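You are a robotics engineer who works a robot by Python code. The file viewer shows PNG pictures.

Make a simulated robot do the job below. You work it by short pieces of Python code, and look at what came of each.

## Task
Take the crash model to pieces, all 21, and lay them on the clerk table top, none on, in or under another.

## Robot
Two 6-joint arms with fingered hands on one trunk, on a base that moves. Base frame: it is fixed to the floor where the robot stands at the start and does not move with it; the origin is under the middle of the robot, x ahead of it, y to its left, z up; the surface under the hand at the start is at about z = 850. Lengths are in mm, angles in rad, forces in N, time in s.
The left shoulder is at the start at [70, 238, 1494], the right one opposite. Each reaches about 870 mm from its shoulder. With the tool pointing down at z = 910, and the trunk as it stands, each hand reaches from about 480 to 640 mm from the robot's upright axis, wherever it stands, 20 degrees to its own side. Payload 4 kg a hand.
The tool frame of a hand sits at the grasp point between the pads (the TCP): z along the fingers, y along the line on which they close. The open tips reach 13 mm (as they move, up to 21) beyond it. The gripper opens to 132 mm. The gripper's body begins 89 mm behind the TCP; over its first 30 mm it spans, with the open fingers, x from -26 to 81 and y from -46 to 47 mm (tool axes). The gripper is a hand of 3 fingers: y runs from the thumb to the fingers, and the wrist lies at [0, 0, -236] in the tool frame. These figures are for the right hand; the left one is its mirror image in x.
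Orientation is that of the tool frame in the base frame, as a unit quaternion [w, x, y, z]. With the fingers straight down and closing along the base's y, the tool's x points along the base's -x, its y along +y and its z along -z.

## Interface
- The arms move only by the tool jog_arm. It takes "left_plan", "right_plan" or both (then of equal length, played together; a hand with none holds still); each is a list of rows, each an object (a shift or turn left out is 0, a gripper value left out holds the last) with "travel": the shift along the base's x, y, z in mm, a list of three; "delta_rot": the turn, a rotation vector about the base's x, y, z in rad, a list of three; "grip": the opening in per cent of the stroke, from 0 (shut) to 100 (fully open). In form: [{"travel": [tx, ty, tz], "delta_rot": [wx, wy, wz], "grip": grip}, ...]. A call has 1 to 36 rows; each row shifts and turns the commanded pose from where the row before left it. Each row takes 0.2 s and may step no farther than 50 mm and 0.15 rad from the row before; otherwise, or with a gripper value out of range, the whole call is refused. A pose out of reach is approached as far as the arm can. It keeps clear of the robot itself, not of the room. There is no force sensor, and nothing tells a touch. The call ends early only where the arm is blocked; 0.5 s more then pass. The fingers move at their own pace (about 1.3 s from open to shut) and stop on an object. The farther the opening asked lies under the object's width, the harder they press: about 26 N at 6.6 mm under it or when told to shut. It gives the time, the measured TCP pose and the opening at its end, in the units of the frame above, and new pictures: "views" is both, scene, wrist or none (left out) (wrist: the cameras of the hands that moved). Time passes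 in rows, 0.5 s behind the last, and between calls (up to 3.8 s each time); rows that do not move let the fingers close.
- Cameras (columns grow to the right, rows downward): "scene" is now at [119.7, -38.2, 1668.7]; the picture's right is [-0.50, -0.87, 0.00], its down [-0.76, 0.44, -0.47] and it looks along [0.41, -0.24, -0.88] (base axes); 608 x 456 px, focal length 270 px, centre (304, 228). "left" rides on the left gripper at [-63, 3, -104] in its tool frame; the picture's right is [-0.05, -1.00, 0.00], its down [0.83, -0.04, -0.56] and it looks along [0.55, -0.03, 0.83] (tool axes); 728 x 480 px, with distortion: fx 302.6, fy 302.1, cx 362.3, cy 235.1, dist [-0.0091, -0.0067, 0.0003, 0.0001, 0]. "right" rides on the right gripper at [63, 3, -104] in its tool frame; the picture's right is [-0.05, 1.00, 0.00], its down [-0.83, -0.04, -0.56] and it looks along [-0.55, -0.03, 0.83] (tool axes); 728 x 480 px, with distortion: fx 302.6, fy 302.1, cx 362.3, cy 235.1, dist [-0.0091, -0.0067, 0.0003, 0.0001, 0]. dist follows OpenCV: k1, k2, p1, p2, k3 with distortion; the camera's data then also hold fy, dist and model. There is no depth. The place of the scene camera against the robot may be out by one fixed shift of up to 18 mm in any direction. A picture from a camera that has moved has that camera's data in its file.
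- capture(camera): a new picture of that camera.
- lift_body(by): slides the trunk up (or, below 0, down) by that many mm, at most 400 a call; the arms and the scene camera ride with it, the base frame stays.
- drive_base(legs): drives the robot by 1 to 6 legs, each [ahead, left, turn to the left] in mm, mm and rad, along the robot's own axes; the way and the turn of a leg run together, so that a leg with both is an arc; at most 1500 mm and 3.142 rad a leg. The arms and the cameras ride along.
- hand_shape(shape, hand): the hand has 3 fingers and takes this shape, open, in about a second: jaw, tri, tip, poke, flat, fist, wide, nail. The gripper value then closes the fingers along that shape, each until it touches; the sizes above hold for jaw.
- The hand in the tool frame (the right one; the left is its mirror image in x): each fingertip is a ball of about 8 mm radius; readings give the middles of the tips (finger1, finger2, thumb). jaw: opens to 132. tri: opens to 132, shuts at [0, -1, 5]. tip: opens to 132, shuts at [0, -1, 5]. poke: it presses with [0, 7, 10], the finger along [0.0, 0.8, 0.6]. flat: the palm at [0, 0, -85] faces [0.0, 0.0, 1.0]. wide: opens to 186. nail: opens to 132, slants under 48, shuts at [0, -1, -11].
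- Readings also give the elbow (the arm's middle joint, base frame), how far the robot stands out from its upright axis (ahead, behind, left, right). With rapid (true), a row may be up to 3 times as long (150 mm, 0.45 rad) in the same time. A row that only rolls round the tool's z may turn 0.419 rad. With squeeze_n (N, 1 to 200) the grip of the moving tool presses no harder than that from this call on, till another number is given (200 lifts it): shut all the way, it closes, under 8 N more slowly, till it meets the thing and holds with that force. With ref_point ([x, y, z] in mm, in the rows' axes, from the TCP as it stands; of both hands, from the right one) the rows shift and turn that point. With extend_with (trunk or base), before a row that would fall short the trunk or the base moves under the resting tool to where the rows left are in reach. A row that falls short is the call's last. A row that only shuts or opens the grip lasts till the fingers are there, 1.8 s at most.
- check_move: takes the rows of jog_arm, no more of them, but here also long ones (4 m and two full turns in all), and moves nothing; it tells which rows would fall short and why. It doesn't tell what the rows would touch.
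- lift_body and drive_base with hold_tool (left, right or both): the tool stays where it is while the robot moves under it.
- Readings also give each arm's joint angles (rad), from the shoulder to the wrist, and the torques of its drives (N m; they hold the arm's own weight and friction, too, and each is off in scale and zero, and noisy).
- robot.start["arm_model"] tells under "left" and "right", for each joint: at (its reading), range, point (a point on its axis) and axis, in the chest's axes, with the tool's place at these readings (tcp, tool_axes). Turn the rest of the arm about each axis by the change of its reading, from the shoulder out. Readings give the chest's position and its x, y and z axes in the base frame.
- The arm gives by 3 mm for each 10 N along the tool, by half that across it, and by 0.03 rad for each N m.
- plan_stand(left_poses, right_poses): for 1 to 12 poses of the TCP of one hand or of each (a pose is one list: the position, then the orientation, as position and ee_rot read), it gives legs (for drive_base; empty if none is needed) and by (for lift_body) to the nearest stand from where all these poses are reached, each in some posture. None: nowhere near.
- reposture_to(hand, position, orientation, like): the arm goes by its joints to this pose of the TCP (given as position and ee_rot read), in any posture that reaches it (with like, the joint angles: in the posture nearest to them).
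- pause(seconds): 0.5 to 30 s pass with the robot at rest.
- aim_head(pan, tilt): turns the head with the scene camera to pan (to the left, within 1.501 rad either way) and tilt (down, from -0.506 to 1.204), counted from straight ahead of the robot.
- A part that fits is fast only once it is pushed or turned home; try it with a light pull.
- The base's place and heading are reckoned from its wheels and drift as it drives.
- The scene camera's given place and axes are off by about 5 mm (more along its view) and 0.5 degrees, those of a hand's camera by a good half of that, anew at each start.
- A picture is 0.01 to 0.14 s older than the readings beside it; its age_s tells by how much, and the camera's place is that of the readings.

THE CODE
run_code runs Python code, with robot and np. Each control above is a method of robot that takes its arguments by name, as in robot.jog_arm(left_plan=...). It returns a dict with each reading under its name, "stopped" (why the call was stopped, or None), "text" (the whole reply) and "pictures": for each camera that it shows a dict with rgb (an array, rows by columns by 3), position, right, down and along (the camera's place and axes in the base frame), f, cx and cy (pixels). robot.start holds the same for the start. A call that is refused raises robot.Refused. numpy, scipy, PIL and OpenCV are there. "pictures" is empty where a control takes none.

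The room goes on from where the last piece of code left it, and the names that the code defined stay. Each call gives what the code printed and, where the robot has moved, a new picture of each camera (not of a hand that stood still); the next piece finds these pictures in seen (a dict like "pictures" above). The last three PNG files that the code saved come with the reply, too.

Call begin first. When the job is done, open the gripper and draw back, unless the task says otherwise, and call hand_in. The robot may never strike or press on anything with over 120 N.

Request:
begin()

```text
The code runs in /workdir/runs/start0.
time: 0.0
left_position: [545.4, 236.9, 1094.7]
left_ee_rot: [0.0, 0.0, 1.0, 0.001]
left_opening: 131.9
left_shape: jaw
left_fingertips: [[-12.2, 74.1, 5.1], [11.5, 73.9, 5.2], [0.1, -74.4, 4.4]]
left_joint angles: [0.478, 0.0, 0.0, 1.539, 0.0, -2.014, 1.571]
left_joint torques: [18.84, -0.29, 0.04, 7.85, 0.01, 0.07, -0.03]
left_elbow: [243.9, 238.7, 1222.3]
right_position: [495.4, -374.7, 1096.4]
right_ee_rot: [0.0, 0.001, 1.0, 0.0]
right_opening: 132.0
right_shape: jaw
right_fingertips: [[12.2, 73.5, 4.5], [-12.0, 74.0, 5.7], [0.7, -74.9, 4.4]]
right_joint angles: [0.332, 0.442, 0.0, 1.669, 0.457, -1.99, -1.525]
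right_joint torques: [10.91, 5.97, 0.14, 5.18, -0.03, -0.03, -0.06]
right_elbow: [191.5, -373.5, 1230.0]
trunk travel left (down, up): [-940.0, 0.0]
robot x, y, heading: [-4.7, 1.2, -0.002]
stands out: [632.0, 235.0, 320.0, 460.0]
chest position: [4.7, -0.4, 1492.8]
chest axes: [[1.0, 0.0, -0.0027], [0.0, 1.0, 0.0005], [0.0027, -0.0005, 1.0]]
head pan, tilt: [-0.52, 1.075]
at 0 s; pictures: scene, right, left
```

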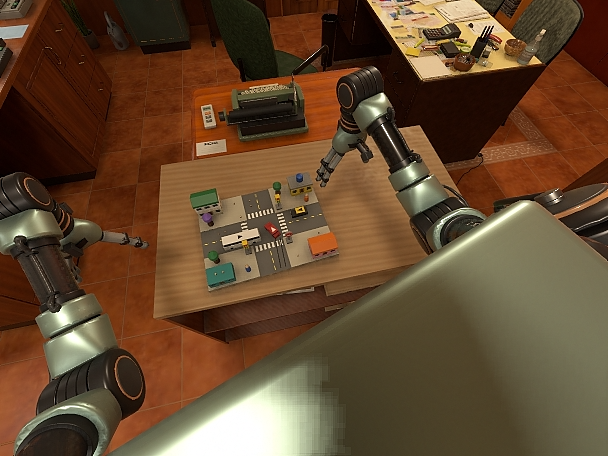

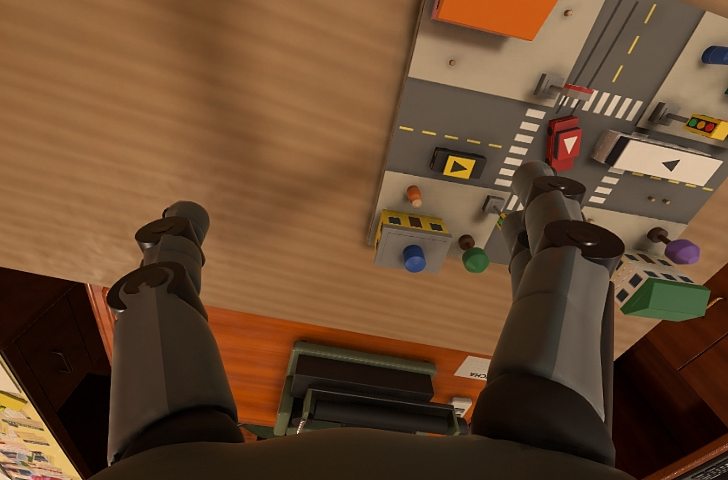

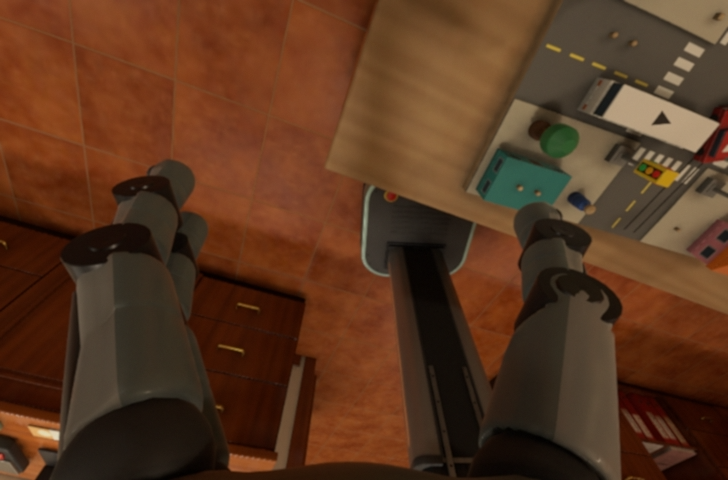

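```python
from PIL import Image
import cv2, json
s=robot.start
print(s.keys())
for k,v in s.items():
    if k not in('pictures','text'): print(k,v)
for k,p in s['pictures'].items():
    print(k,{a:b for a,b in p.items() if a!='rgb'})
im=Image.fromarray(s['pictures']['scene']['rgb']).crop((150,140,400,330)).resize((1250,950),Image.LANCZOS); im.save('a.png')
im=Image.fromarray(s['pictures']['right']['rgb']).crop((350,0,728,340)).resize((1134,1020),Image.LANCZOS); im.save('b.png')
im=Image.fromarray(s['pictures']['left']['rgb']).crop((440,0,728,300)).resize((1008,1050),Image.LANCZOS); im.save('c.png')
```

```text
dict_keys(['stopped', 'text', 'time', 'left_position', 'left_ee_rot', 'left_opening', 'left_shape', 'left_fingertips', 'left_joint angles', 'left_joint torques', 'left_elbow', 'right_position', 'right_ee_rot', 'right_opening', 'right_shape', 'right_fingertips', 'right_joint angles', 'right_joint torques', 'right_elbow', 'trunk travel left (down, up)', 'robot x, y, heading', 'stands out', 'chest position', 'chest axes', 'head pan, tilt', 'pictures', 'arm_model'])
stopped None
time 0.0
left_position [545.4, 236.9, 1094.7]
left_ee_rot [0.0, 0.0, 1.0, 0.001]
left_opening 131.9
left_shape jaw
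left_fingertips [[-12.2, 74.1, 5.1], [11.5, 73.9, 5.2], [0.1, -74.4, 4.4]]
left_joint angles [0.478, 0.0, 0.0, 1.539, 0.0, -2.014, 1.571]
left_joint torques [18.84, -0.29, 0.04, 7.85, 0.01, 0.07, -0.03]
left_elbow [243.9, 238.7, 1222.3]
right_position [495.4, -374.7, 1096.4]
right_ee_rot [0.0, 0.001, 1.0, 0.0]
right_opening 132.0
right_shape jaw
right_fingertips [[12.2, 73.5, 4.5], [-12.0, 74.0, 5.7], [0.7, -74.9, 4.4]]
right_joint angles [0.332, 0.442, 0.0, 1.669, 0.457, -1.99, -1.525]
right_joint torques [10.91, 5.97, 0.14, 5.18, -0.03, -0.03, -0.06]
right_elbow [191.5, -373.5, 1230.0]
trunk travel left (down, up) [-940.0, 0.0]
robot x, y, heading [-4.7, 1.2, -0.002]
stands out [632.0, 235.0, 320.0, 460.0]
chest position [4.7, -0.4, 1492.8]
chest axes [[1.0, 0.0, -0.0027], [0.0, 1.0, 0.0005], [0.0027, -0.0005, 1.0]]
head pan, tilt [-0.52, 1.075]
arm_model {'left': {'at': [0.47805, 0.0, 0.0, 1.53938, 0.0, -2.01446, 1.5708], 'range': [[-1.15192, 2.96706], [-0.40143, 2.56563], [0.0, 0.0], [0.03491, 2.51327], [-2.86234, 2.86234], [-2.00713, 2.00713], [-3.00197, 3.00197]], 'point': [[66.0, 168.7, 0.5], [66.0, 238.5, 0.5], [110.4, 238.4, -84.8], [240.7, 238.3, -269.9], [344.7, 238.3, -253.0], [537.9, 238.4, -159.8], [538.2, 238.4, -214.8]], 'axis': [[0.0, -1.0, 0.0005], [0.8866, 0.0002, 0.4625], [0.0, 0.0, 0.0], [0.0, -1.0, 0.0005], [-0.9007, -0.0002, -0.4344], [0.0, -1.0, 0.0004], [-0.0056, 0.0004, 1.0]], 'slides': [False, False, False, False, False, False, False], 'tcp': [539.2, 238.3, -396.1], 'tool_axes': [[-1.0, 0.0, -0.0056], [0.0, 1.0, -0.0004], [0.0056, -0.0004, -1.0]]}, 'right': {'at': [0.33231, 0.44087, 0.0, 1.66784, 0.45763, -1.98898, -1.52577], 'range': [[-1.15192, 2.96706], [-0.40143, 2.56563], [0.0, 0.0], [0.03491, 2.51327], [-2.86234, 2.86234], [-2.00713, 2.00713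], [-3.00197, 3.00197]], 'point': [[66.0, -167.1, 0.7], [66.0, -236.9, 0.7], [94.6, -278.0, -81.4], [189.5, -373.8, -263.1], [293.1, -382.4, -246.2], [488.6, -373.4, -158.3], [488.8, -373.5, -213.3]], 'axis': [[0.0, -1.0, 0.0005], [-0.9444, -0.0002, -0.3288], [0.0, 0.0, 0.0], [-0.1403, -0.9041, 0.4035], [0.9112, 0.0415, 0.41], [0.0452, -0.999, 0.0007], [0.0042, -0.0005, -1.0]], 'slides': [False, False, False, False, False, False, False], 'tcp': [489.6, -373.6, -394.6], 'tool_axes': [[-1.0, -0.0001, -0.0042], [-0.0001, 1.0, -0.0005], [0.0042, -0.0005, -1.0]]}}
scene {'position': array([ 119.7,  -38.2, 1668.7]), 'right': array([-0.4968, -0.8679,  0.0009]), 'down': array([-0.7644,  0.4371, -0.4739]), 'along': array([ 0.4109, -0.2361, -0.8806]), 'f': 270.2, 'cx': 304.0, 'cy': 228.0, 'age_s': 0.037}
right {'position': array([ 430.9, -371.5, 1199. ]), 'right': array([ 5.190e-02,  9.987e-01, -3.000e-04]), 'down': array([ 0.8312, -0.043 ,  0.5543]), 'along': array([ 0.5535, -0.029 , -0.8323]), 'f': 302.6, 'cx': 362.3, 'cy': 235.1, 'fy': 302.1, 'dist': array([-0.0091, -0.0067,  0.0003,  0.0001,  0.    ]), 'model': 'radial', 'age_s': 0.024}
left {'position': array([ 608.3,  240.5, 1198.1]), 'right': array([ 0.0524, -0.9987,  0.0013]), 'down': array([-0.8302, -0.0428,  0.5558]), 'along': array([-0.555 , -0.0303, -0.8314]), 'f': 302.6, 'cx': 362.3, 'cy': 235.1, 'fy': 302.1, 'dist': array([-0.0091, -0.0067,  0.0003,  0.0001,  0.    ]), 'model': 'radial', 'age_s': 0.024}
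at 0 s; pictures: a.png, b.png, c.png
```

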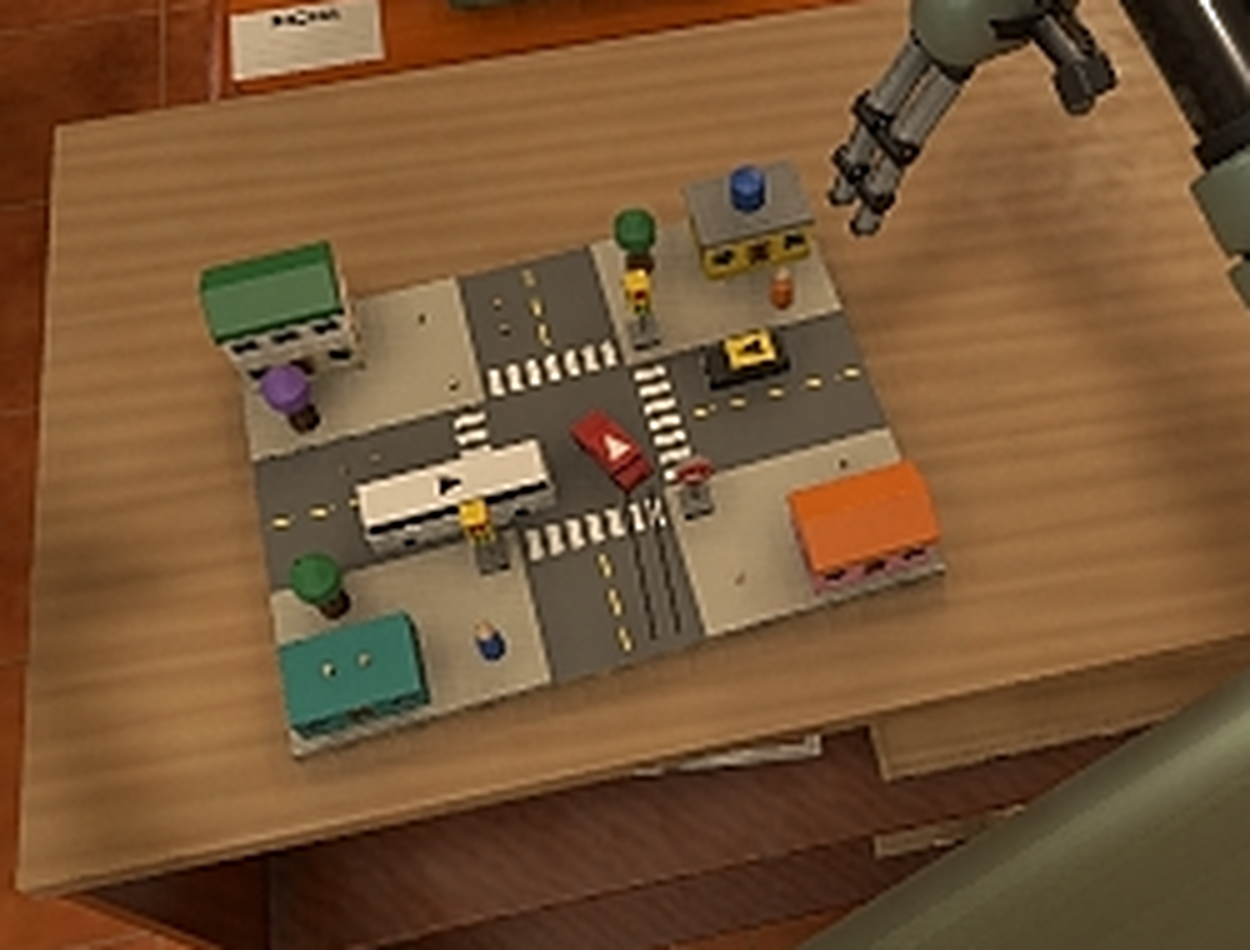

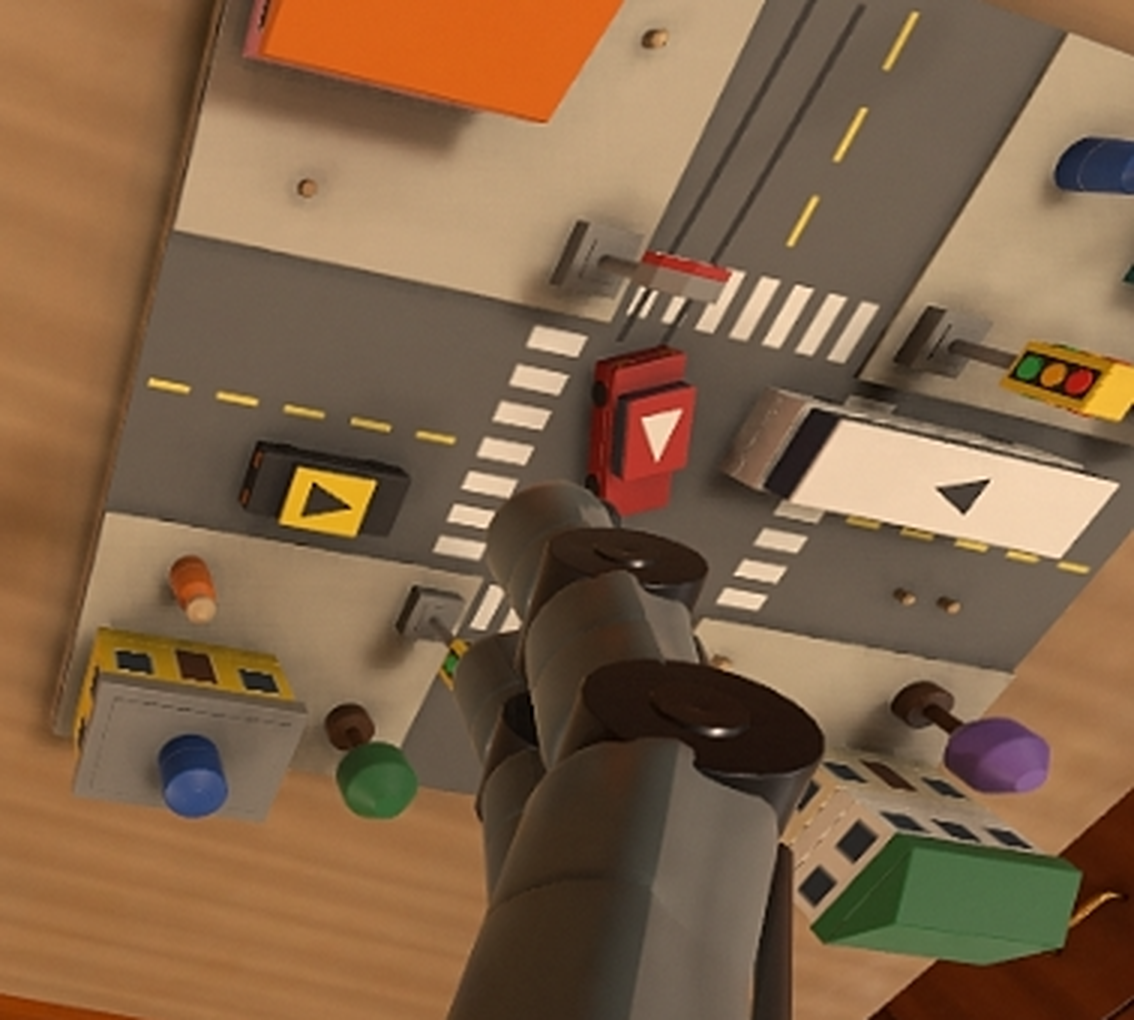

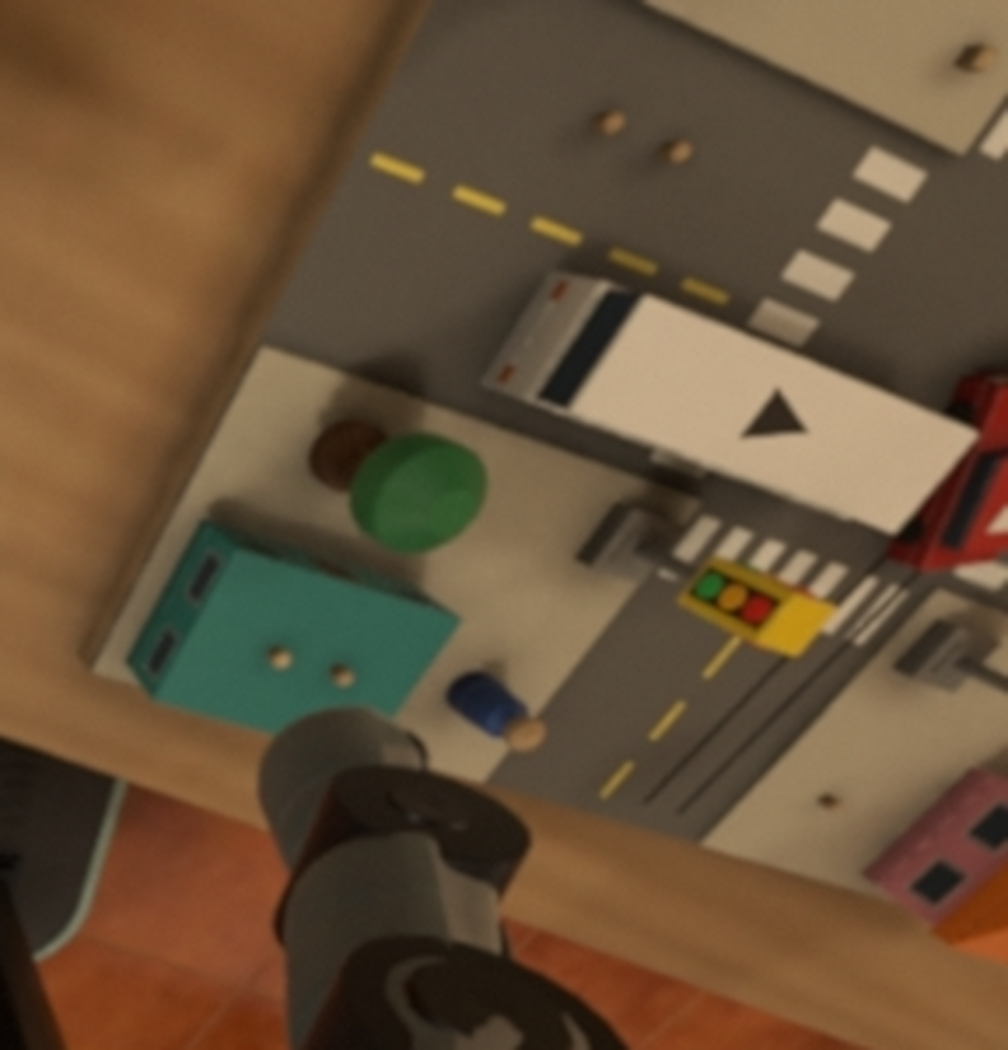

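```python
from scipy.spatial.transform import Rotation as Rot
from PIL import ImageDraw
np.set_printoptions(precision=1,suppress=True,linewidth=160)
def Kof(p): return np.array([[p['f'],0,p['cx']],[0,p.get('fy',p['f']),p['cy']],[0,0,1.]])
def Dof(p): return np.array(p.get('dist',np.zeros(5)),float)
def Rof(p): return np.array([p['right'],p['down'],p['along']],float)
def ray(p,u,v):
    x=cv2.undistortPoints(np.array([[[u,v]]],float),Kof(p),Dof(p))[0,0]
    d=Rof(p).T@np.array([x[0],x[1],1.]); return np.array(p['position'],float),d/np.linalg.norm(d)
def bp(p,u,v,z):
    o,d=ray(p,u,v); return o+d*(z-o[2])/d[2]
def proj(p,X):
    X=np.atleast_2d(np.array(X,float)); c=(X-p['position'])@Rof(p).T
    uv,_=cv2.projectPoints(c,np.zeros(3),np.zeros(3),Kof(p),Dof(p)); return uv[:,0]
def tri(obs):
    A=np.zeros((3,3));b=np.zeros(3)
    for p,u,v in obs:
        o,d=ray(p,u,v);M=np.eye(3)-np.outer(d,d);A+=M;b+=M@o
    X=np.linalg.solve(A,b); return X,[np.round(proj(p,X)[0]-(u,v),1) for p,u,v in obs]
P0=s['pictures']
sc=P0['scene']
for n,(u,v) in dict(t_nl=(154,318),t_fl=(161,165),t_fr=(420,125),t_r=(455,200),t_n=(400,267),b_nl=(208.5,291),b_nr=(339,254),b_fr=(309,177),b_fl=(195,210)).items():
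    print(n,bp(sc,u,v,850))
print(bp(P0['left'],327,168,850),bp(P0['left'],465,191,850),bp(P0['right'],367,245,850))
print(s['text'])
```

```text
t_nl [460.2 270.1 850. ]
t_fl [1025.    90.7  850. ]
t_fr [ 692.  -945.6  850. ]
t_r [ 329.  -793.3  850. ]
t_n [ 226.8 -453.6  850. ]
b_nl [456.8 104.3 850. ]
b_nr [ 361.  -309.1  850. ]
b_fr [ 684.7 -384.5  850. ]
b_fl [758.   43.6 850. ]
[471.1 275.4 850. ] [449.6 101.8 850. ] [ 680.2 -377.9  850. ]
time: 0.0
left_position: [545.4, 236.9, 1094.7]
left_ee_rot: [0.0, 0.0, 1.0, 0.001]
left_opening: 131.9
left_shape: jaw
left_fingertips: [[-12.2, 74.1, 5.1], [11.5, 73.9, 5.2], [0.1, -74.4, 4.4]]
left_joint angles: [0.478, 0.0, 0.0, 1.539, 0.0, -2.014, 1.571]
left_joint torques: [18.84, -0.29, 0.04, 7.85, 0.01, 0.07, -0.03]
left_elbow: [243.9, 238.7, 1222.3]
right_position: [495.4, -374.7, 1096.4]
right_ee_rot: [0.0, 0.001, 1.0, 0.0]
right_opening: 132.0
right_shape: jaw
right_fingertips: [[12.2, 73.5, 4.5], [-12.0, 74.0, 5.7], [0.7, -74.9, 4.4]]
right_joint angles: [0.332, 0.442, 0.0, 1.669, 0.457, -1.99, -1.525]
right_joint torques: [10.91, 5.97, 0.14, 5.18, -0.03, -0.03, -0.06]
right_elbow: [191.5, -373.5, 1230.0]
trunk travel left (down, up): [-940.0, 0.0]
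robot x, y, heading: [-4.7, 1.2, -0.002]
stands out: [632.0, 235.0, 320.0, 460.0]
chest position: [4.7, -0.4, 1492.8]
chest axes: [[1.0, 0.0, -0.0027], [0.0, 1.0, 0.0005], [0.0027, -0.0005, 1.0]]
head pan, tilt: [-0.52, 1.075]
at 0 s; pictures: none, as the robot has not moved
```

```python
import time
from scipy.optimize import least_squares
AM=s['arm_model']
def fk(hand,q):
    m=AM[hand]; R=np.eye(3); t=np.zeros(3); pts=[]
    for i in range(7):
        a=np.array(m['axis'][i]); p=np.array(m['point'][i])
        pts.append(R@p+t)
        if np.linalg.norm(a)<.5: continue
        Ri=Rot.from_rotvec(a/np.linalg.norm(a)*(q[i]-m['at'][i])).as_matrix()
        t=t+R@(p-Ri@p); R=R@Ri
    return R@np.array(m['tcp'])+t, R@np.array(m['tool_axes']).T, pts
def Rdown(yaw): return Rot.from_euler('z',yaw).as_matrix()@np.diag([-1.,1,-1])
IDX=[0,1,3,4,5,6]
def ik(hand,p,R,q0=None):
    m=AM[hand]; rg=np.array(m['range'])[IDX]
    q0=np.array(m['at'] if q0 is None else q0)[IDX]
    q0=np.clip(q0,rg[:,0]+1e-3,rg[:,1]-1e-3)
    def f(x):
        q=np.zeros(7);q[IDX]=x
        pp,RR,_=fk(hand,q)
        return np.r_[pp-p,200*Rot.from_matrix(RR@R.T).as_rotvec()]
    r=least_squares(f,q0,bounds=(rg[:,0],rg[:,1]),max_nfev=40)
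    q=np.zeros(7);q[IDX]=r.x
    return q,np.linalg.norm(r.fun)
t0=time.time()
for dz in (0,-100):
  for z in (870,1000):
    print('trunk',dz,'z',z)
    for x in range(750,249,-50):
        print(x,''.join('#' if ik('right',np.array([x,y,z-1493-dz]),Rdown(0))[1]<1 else '.' for y in range(200,-801,-50)))
print(time.time()-t0)
```

```text
trunk 0 z 870
750 .....................
700 .....................
650 .....................
600 .....................
550 ......######.........
500 ....###########......
450 .....###########.....
400 ......###########....
350 ......############...
300 .......###########...
250 .......############..
trunk 0 z 1000
750 .....................
700 .....................
650 ........##...........
600 ....##########.......
550 .....###########.....
500 ......###########....
450 .......###########...
400 .......############..
350 ........###########..
300 ........############.
250 ........#####.....##.
trunk -100 z 870
750 .....................
700 .....................
650 .....................
600 .....########........
550 .....##########......
500 ......###########....
450 ......############...
400 .......############..
350 .......############..
300 ........############.
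250 ........#######..###.
trunk -100 z 1000
750 .....................
700 .....................
650 .....########........
600 .....###########.....
550 ......###########....
500 ............######...
450 ............#######..
400 ...........#########.
350 ...........##.....##.
300 ..........##.......##
250 ....................#
48.19188690185547
at 0 s; pictures: none, as the robot has not moved
```

```python
ST=dict(s)
def upd(r):
    global ST
    ST={k:v for k,v in r.items()}
    if r.get('stopped'): print('STOPPED:',r['stopped'])
    return r
def q2R(q): return Rot.from_quat([q[1],q[2],q[3],q[0]]).as_matrix()
def R2q(R):
    q=Rot.from_matrix(R).as_quat(); return [float(q[3]),float(q[0]),float(q[1]),float(q[2])]
def pose(h): return np.array(ST[h+'_position'],float),q2R(ST[h+'_ee_rot'])
def rows_to(p0,R0,p1,R1,step=40,astep=0.13,grip=None):
    d=np.array(p1,float)-p0; w=Rot.from_matrix(R1@R0.T).as_rotvec()
    n=int(max(1,np.ceil(np.linalg.norm(d)/step),np.ceil(np.linalg.norm(w)/astep)))
    rows=[dict(travel=[float(x) for x in d/n],delta_rot=[float(x) for x in w/n]) for i in range(n)]
    if grip is not None: rows[0]['grip']=float(grip)
    return rows
def jog(h,rows,**kw):
    r=None
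    for i in range(0,len(rows),36):
        r=upd(robot.jog_arm(**{h+'_plan':rows[i:i+36]},**kw))
        if r.get('stopped'): break
    return r
def chk(h,p1,R1=None):
    p0,R0=pose(h)
    if R1 is None:R1=R0
    rows=rows_to(p0,R0,p1,R1,step=50,astep=.15)
    return robot.check_move(**{h+'_plan':rows[:36]})
def go(h,p1,R1=None,step=40,astep=.13,grip=None,**kw):
    p0,R0=pose(h)
    if R1 is None:R1=R0
    r=jog(h,rows_to(p0,R0,p1,R1,step,astep,grip),**kw)
    p,R=pose(h); e=np.array(p1)-p; ea=np.linalg.norm(Rot.from_matrix(R1@R.T).as_rotvec())
    if np.linalg.norm(e)>3 or ea>.02: print('go err',e,round(ea,3))
    return r
def cap(c):
    r=robot.capture(camera=c); return r['pictures'][c]
def show(p,name,box=None,k=2):
    im=Image.fromarray(p['rgb'])
    if box: im=im.crop(box)
    im.resize((int(im.width*k),int(im.height*k)),Image.LANCZOS).save(name)
for uv in [(362,265),(385,276),(455,273),(472,250),(364,190),(392,196)]:
    print(uv,bp(P0['left'],*uv,200),bp(P0['left'],*uv,300))
r=chk('left',[430,400,1090]); print(r['text'])
show(P0['left'],'a.png',(300,120,560,340),4)
```

```text
(362, 265) [-210.9  197.4  200. ] [-128.8  201.7  300. ]
(385, 276) [-267.6   93.9  200. ] [-179.8  108.6  300. ]
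(455, 273) [-235.  -207.8  200. ] [-150.5 -162.9  300. ]
(472, 250) [-108.4 -250.   200. ] [ -36.6 -200.9  300. ]
(364, 190) [138.1 208.3 200. ] [185.3 211.5 300. ]
(392, 196) [119.5 104.8 200. ] [168.4 118.4 300. ]
left hand would fall short: row 1, 2, 3, 4 (row 1: joint 5 at its end (1 is at the shoulder); short by 44.0 mm and 0.0 rad; another posture of the arm reaches the last pose; with extend_with the robot looks for a place from which the rows are in reach)
left fingertips at the last pose, as now bent (base frame): [[441.0, 475.0, 1086.0], [417.0, 475.0, 1086.0], [429.0, 326.0, 1087.0]]
at 0 s; pictures: scene, a.png
```

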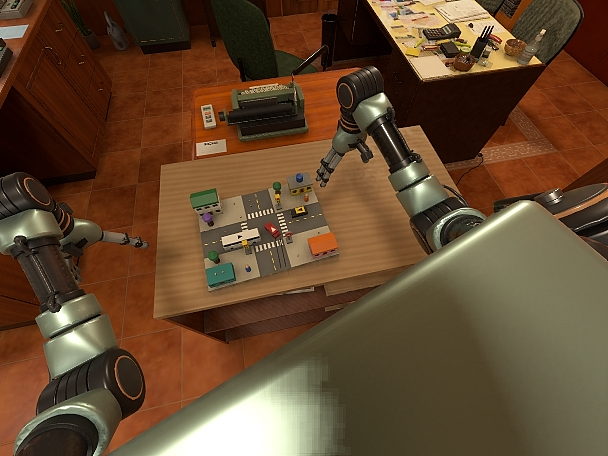

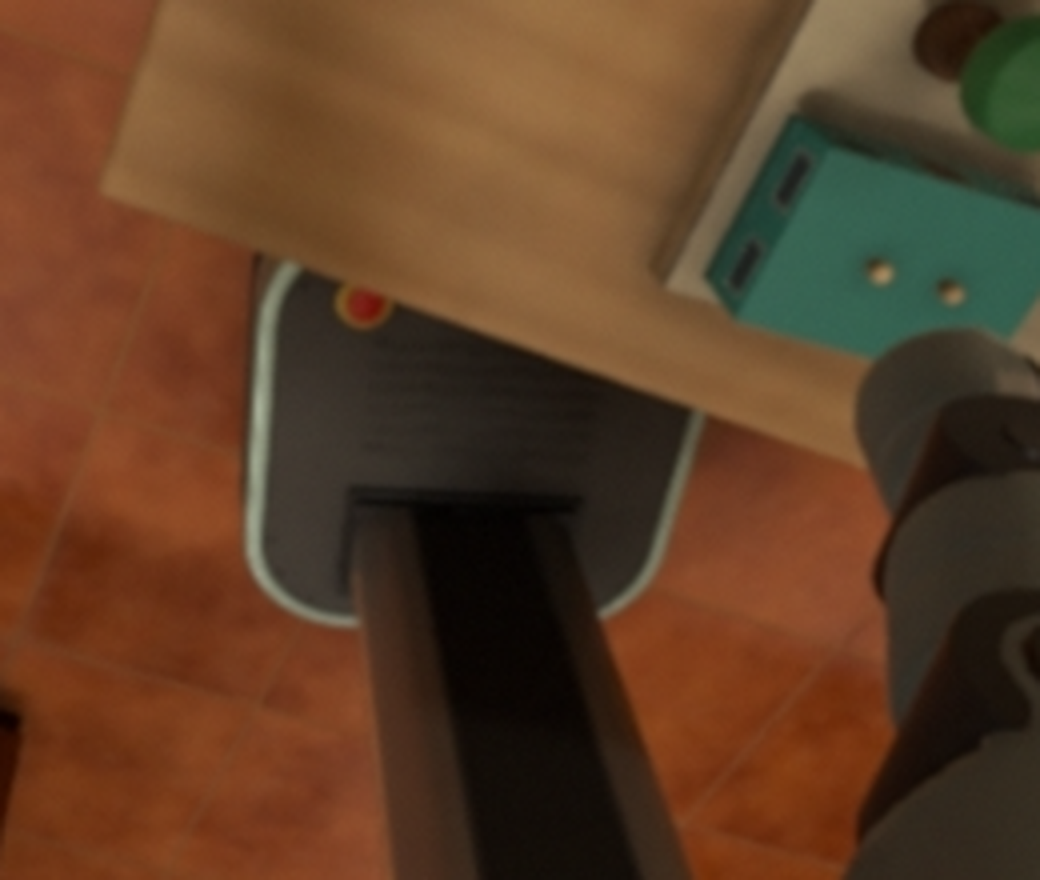

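```python
r=upd(robot.aim_head(pan=-0.3,tilt=0.45)); show(r['pictures']['scene'],'a.png',None,2)
r=upd(robot.drive_base(legs=[[0,0,-0.303]]))
print(r['text'])
r=upd(robot.aim_head(pan=-0.15,tilt=1.0)); show(r['pictures']['scene'],'b.png',None,2)
```

```text
time: 3.0
left_position: [592.4, 59.2, 1094.4]
left_ee_rot: [-0.001, 0.155, 0.988, 0.0]
left_opening: 131.9
left_shape: jaw
left_fingertips: [[-12.2, 74.1, 5.1], [11.5, 73.9, 5.2], [0.1, -74.4, 4.4]]
left_joint angles: [0.48, 0.0, 0.0, 1.536, -0.002, -2.014, 1.571]
left_joint torques: [18.1, 0.18, -0.08, 8.1, 0.13, 0.04, 0.01]
left_elbow: [305.8, 149.5, 1223.6]
right_position: [358.5, -507.8, 1096.2]
right_ee_rot: [-0.001, 0.155, 0.988, 0.0]
right_opening: 132.0
right_shape: jaw
right_fingertips: [[12.2, 73.5, 4.5], [-12.0, 74.0, 5.7], [0.7, -74.9, 4.4]]
right_joint angles: [0.333, 0.44, 0.0, 1.665, 0.457, -1.99, -1.527]
right_joint torques: [10.91, 5.79, -0.19, 5.5, -0.1, -0.13, -0.02]
right_elbow: [67.5, -413.6, 1229.8]
trunk travel left (down, up): [-940.0, 0.0]
robot x, y, heading: [-0.6, -1.4, -0.311]
stands out: [633.0, 270.0, 321.0, 459.0]
chest position: [5.1, -0.6, 1492.8]
chest axes: [[0.952, -0.3062, -0.0029], [0.3062, 0.952, -0.0002], [0.0029, -0.0007, 1.0]]
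head pan, tilt: [-0.3, 0.45]
at 4 s; pictures: scene, right, left, a.png, b.png
```

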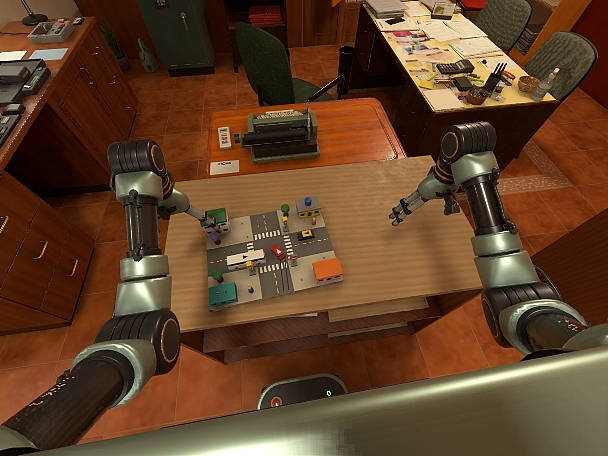

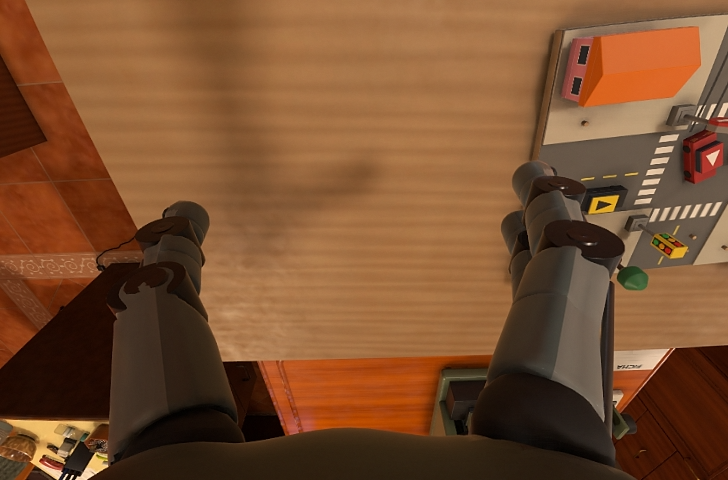

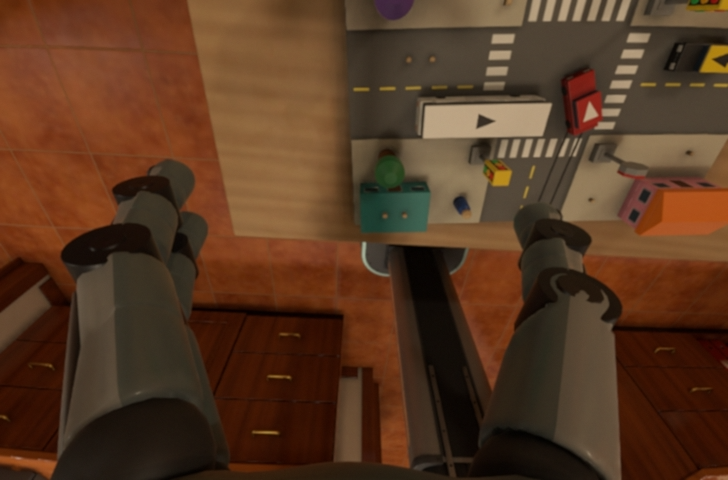

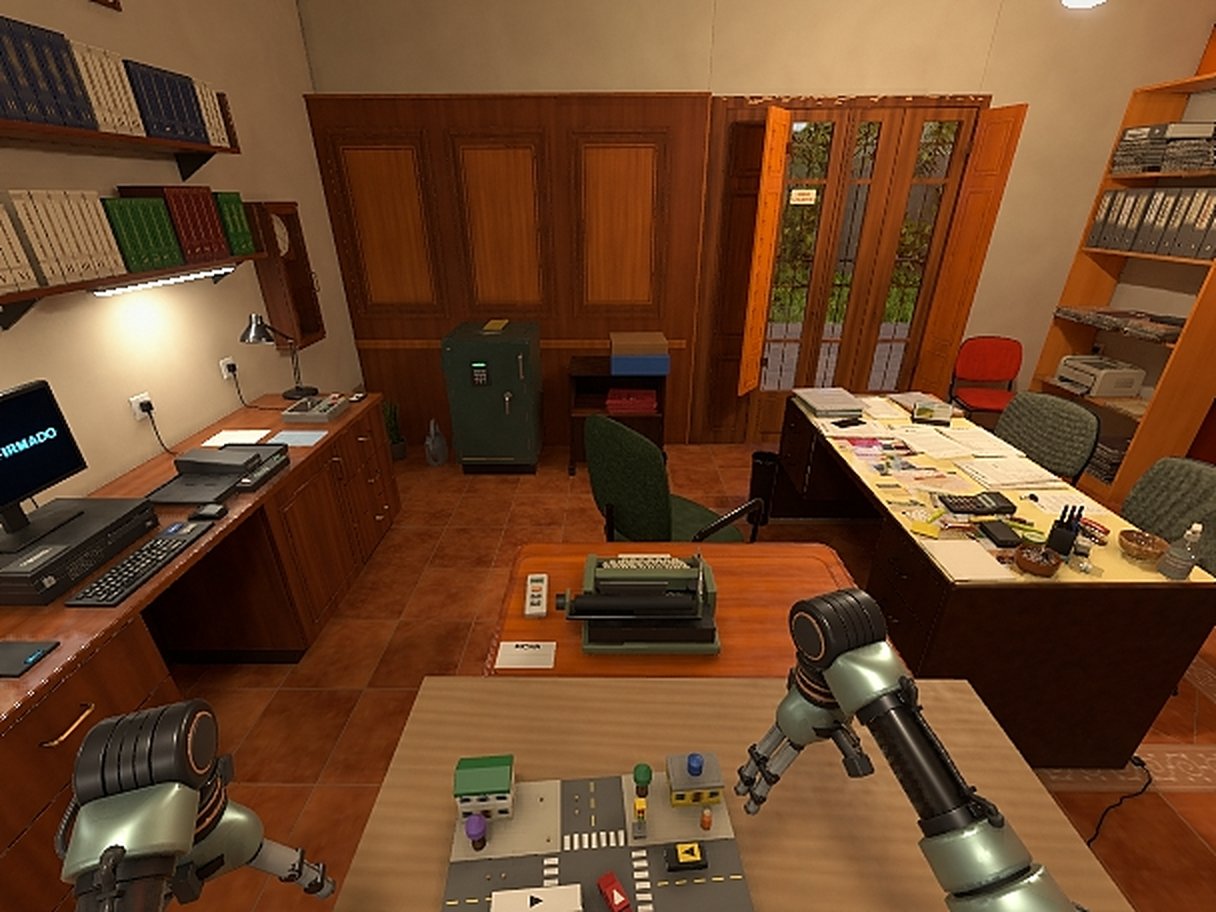

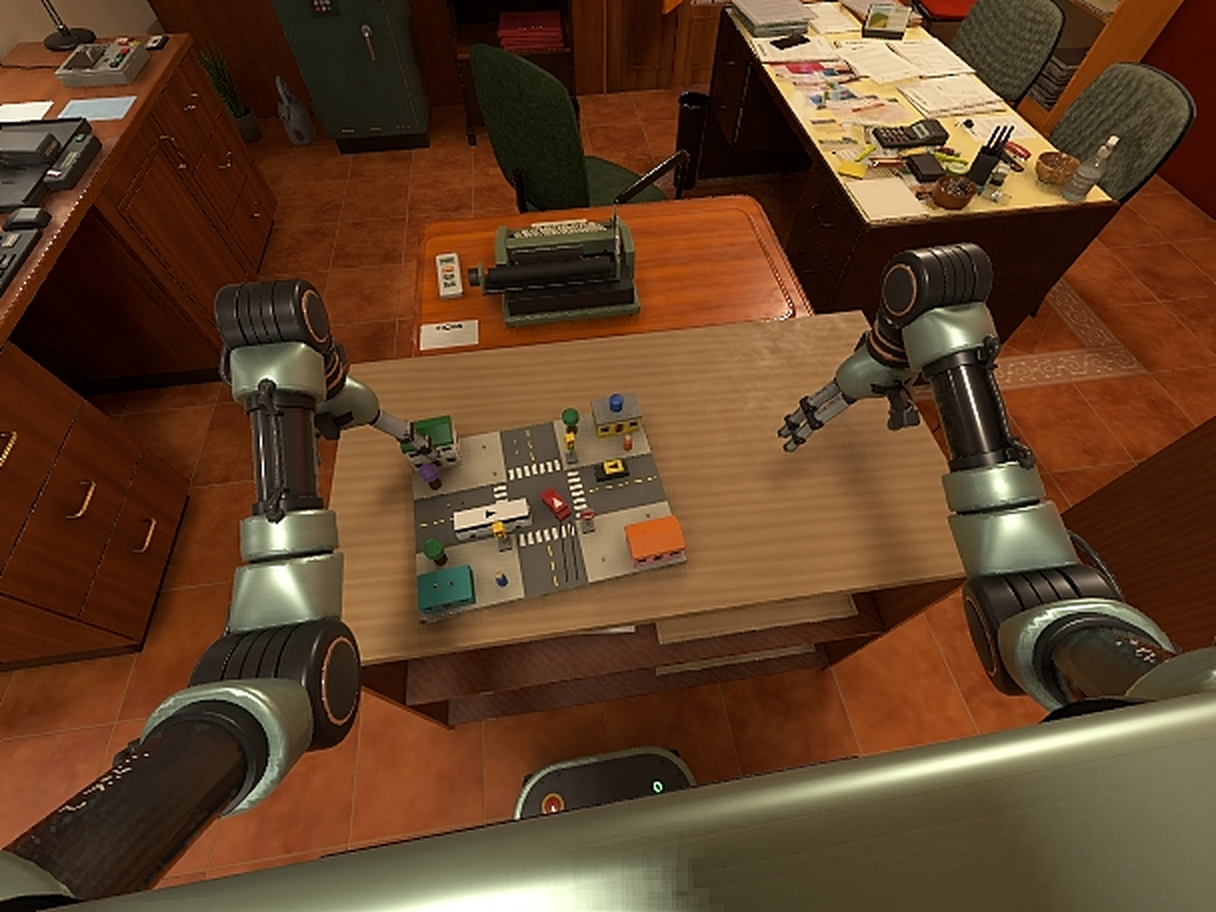

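```python
TH=-0.305
RT=Rot.from_euler('z',TH).as_matrix()   # T -> base
def toT(p):
    q=dict(p)
    for k in('position','right','down','along'): q[k]=RT.T@np.array(p[k],float)
    return q
def pose(h): return RT.T@np.array(ST[h+'_position'],float),RT.T@q2R(ST[h+'_ee_rot'])
def rows_to(p0,R0,p1,R1,step=40,astep=0.13,grip=None):
    d=RT@(np.array(p1,float)-p0); w=RT@Rot.from_matrix(R1@R0.T).as_rotvec()
    n=int(max(1,np.ceil(np.linalg.norm(d)/step),np.ceil(np.linalg.norm(w)/astep)))
    rows=[dict(travel=[float(x) for x in d/n],delta_rot=[float(x) for x in w/n]) for i in range(n)]
    if grip is not None: rows[0]['grip']=float(grip)
    return rows
def cap(c):
    r=robot.capture(camera=c); return toT(r['pictures'][c])
def base():
    x,y,h=ST['robot x, y, heading']; return np.r_[(RT.T@[x,y,0])[:2],h-TH]
def drive_to(X,Y,hd=0.,**kw):
    b=base(); d=Rot.from_euler('z',-b[2]).as_matrix()[:2,:2]@(np.array([X,Y])-b[:2])
    dh=hd-b[2]
    if abs(dh)<0.015: dh=0
    r=upd(robot.drive_base(legs=[[float(d[0]),float(d[1]),float(dh)]],**kw)); b=base(); print('base',b[:2],round(b[2],3)); return r
S1={k:toT(v) for k,v in seen.items()}
S0={k:toT(v) for k,v in P0.items()}
print(pose('left')[0],pose('right')[0],base())
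sc=S1['scene']
for n,uv in dict(base_fl=(275,384),base_f=(303,376),base_fr=(337,374),desk_l=(225,364),desk_r=(415,333)).items():
    print(n,bp(sc,*uv,200),bp(sc,*uv,0))
for n,uv in dict(nl=(181,332),nr=(481,289),fr=(431,155),fl=(175,182)).items(): print(n,bp(sc,*uv,850))
print(chk('left',[470,480,1094])['text'])
print(chk('right',[540,-240,1080])['text'])
```

```text
[ 547.1  234.  1095.6] [ 493.7 -376.5 1096.2] [-0.1 -1.6 -0. ]
base_fl [218.8 112.1 200. ] [230.2 129.1   0. ]
base_f [231.2 -23.8 200. ] [244.3 -25.2   0. ]
base_fr [ 214.3 -186.8  200. ] [ 225.1 -210.3    0. ]
desk_l [341.4 345.8 200. ] [369.4 394.6   0. ]
desk_r [ 335.2 -627.5  200. ] [ 362.3 -710.8   -0. ]
nl [354.5 313.7 850. ]
nr [ 340.7 -612.3  850. ]
fr [ 940.6 -701.   850. ]
fl [952.4 388.  850. ]
left hand would fall short: row 1 (row 1: joint 5 at its end (1 is at the shoulder); short by 22.0 mm and 0.0 rad; another posture of the arm reaches the last pose; with extend_with the robot looks for a place from which the rows are in reach)
left fingertips at the last pose, as now bent (base frame): [[626.0, 384.0, 1089.0], [603.0, 392.0, 1089.0], [569.0, 246.0, 1090.0]]
every row is in reach
right fingertips at the last pose, as now bent (base frame): [[453.0, -317.0, 1076.0], [476.0, -324.0, 1076.0], [419.0, -462.0, 1077.0]]
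at 4 s; pictures: scene
```

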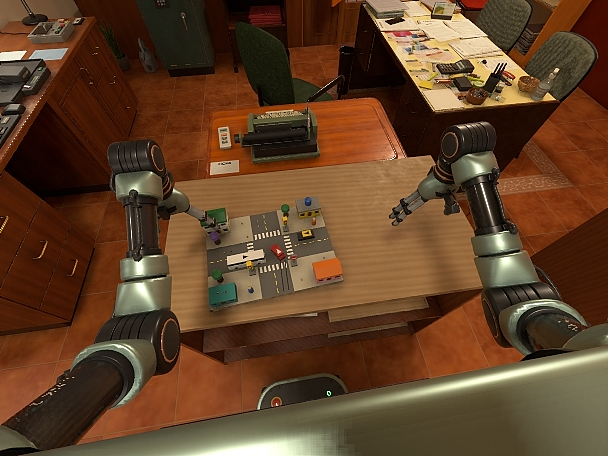

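```python
print(bp(sc,70,325,0),bp(sc,92,250,0))
drive_to(30,220)
SV=[]
go('right',[600,-60,1060],Rdown(0)); SV.append(cap('right'))
print(pose('right'),ST['right_joint angles'])
show(SV[-1],'a.png',None,2)
```

```text
[ 724.5 1310.4   -0. ] [1236.4 1312.7    0. ]
base [ 33.  224.8] -0.004
(array([ 598.1,  -60. , 1061.2]), array([[-1.,  0.,  0.],
       [ 0.,  1.,  0.],
       [-0.,  0., -1.]])) [0.524, 0.098, 0.0, 1.354, 0.089, -1.874, -1.602]
at 9 s; pictures: scene, right, left, a.png
```

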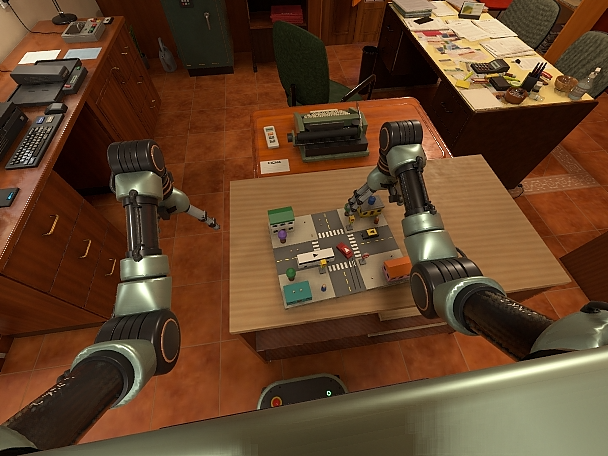

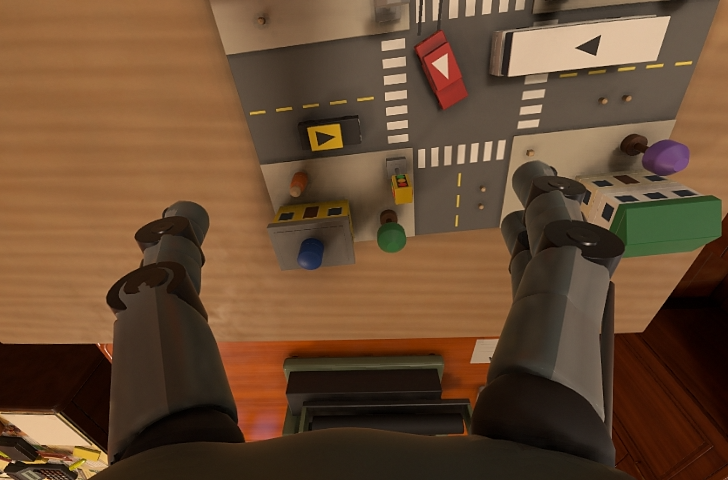

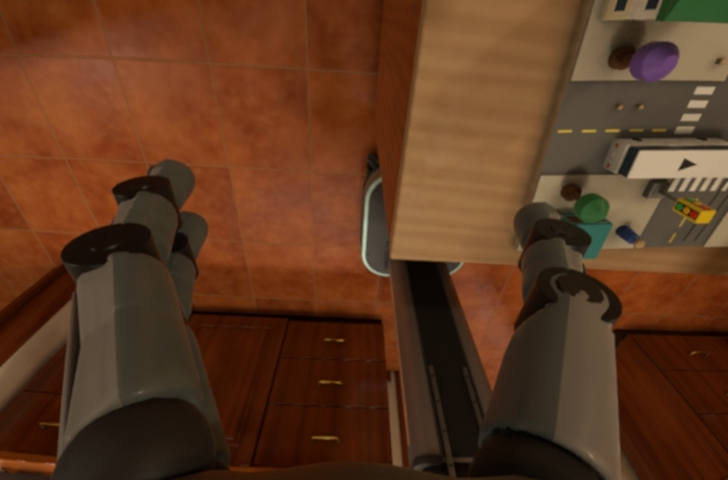

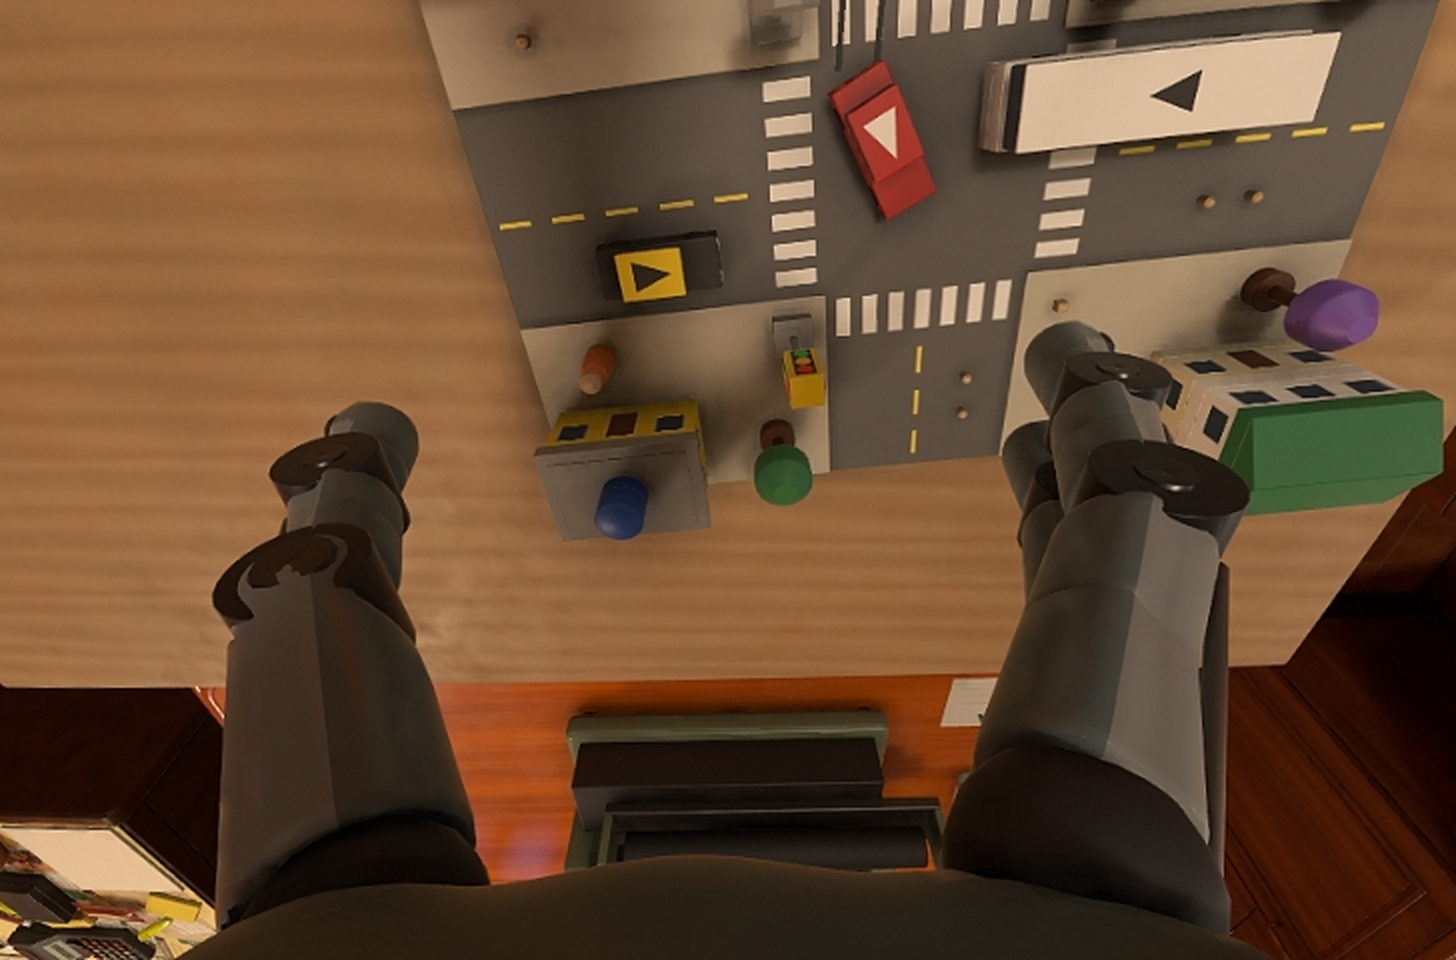

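```python
def capr():
    p=cap('right'); p['tcp'],p['Rt']=pose('right'); p['base']=base(); return p
SV[0]['tcp'],SV[0]['Rt']=pose('right'); SV[0]['base']=base()
def goy(h,p1,yaw,yaw0,**kw):
    # turn by way of explicit yaw steps
    n=int(max(1,np.ceil(abs(yaw-yaw0)/2.5))); p0,_=pose(h)
    for i in range(1,n+1):
        go(h,p0+(np.array(p1)-p0)*i/n,Rdown(yaw0+(yaw-yaw0)*i/n),**kw)
upd(robot.hand_shape(shape='wide',hand='right'))
goy('right',[600,60,1040],-np.pi/2,0); SV.append(capr()); print(ST['right_joint angles'])
goy('right',[620,20,1040],-np.pi,-np.pi/2); SV.append(capr()); print(ST['right_joint angles'])
goy('right',[590,-90,1040],-4.4,-np.pi); SV.append(capr()); print(ST['right_joint angles'])
for i,n in zip((1,2,3),'abc'): show(SV[i],n+'.png',None,2)
```

```text
[0.522, -0.182, 0.0, 1.271, -0.166, -1.798, 0.049]
[0.576, -0.082, 0.0, 1.204, -0.075, -1.777, 1.588]
[0.482, 0.168, 0.0, 1.339, 0.148, -1.822, 2.78]
at 18 s; pictures: scene, right, a.png, b.png, c.png
```

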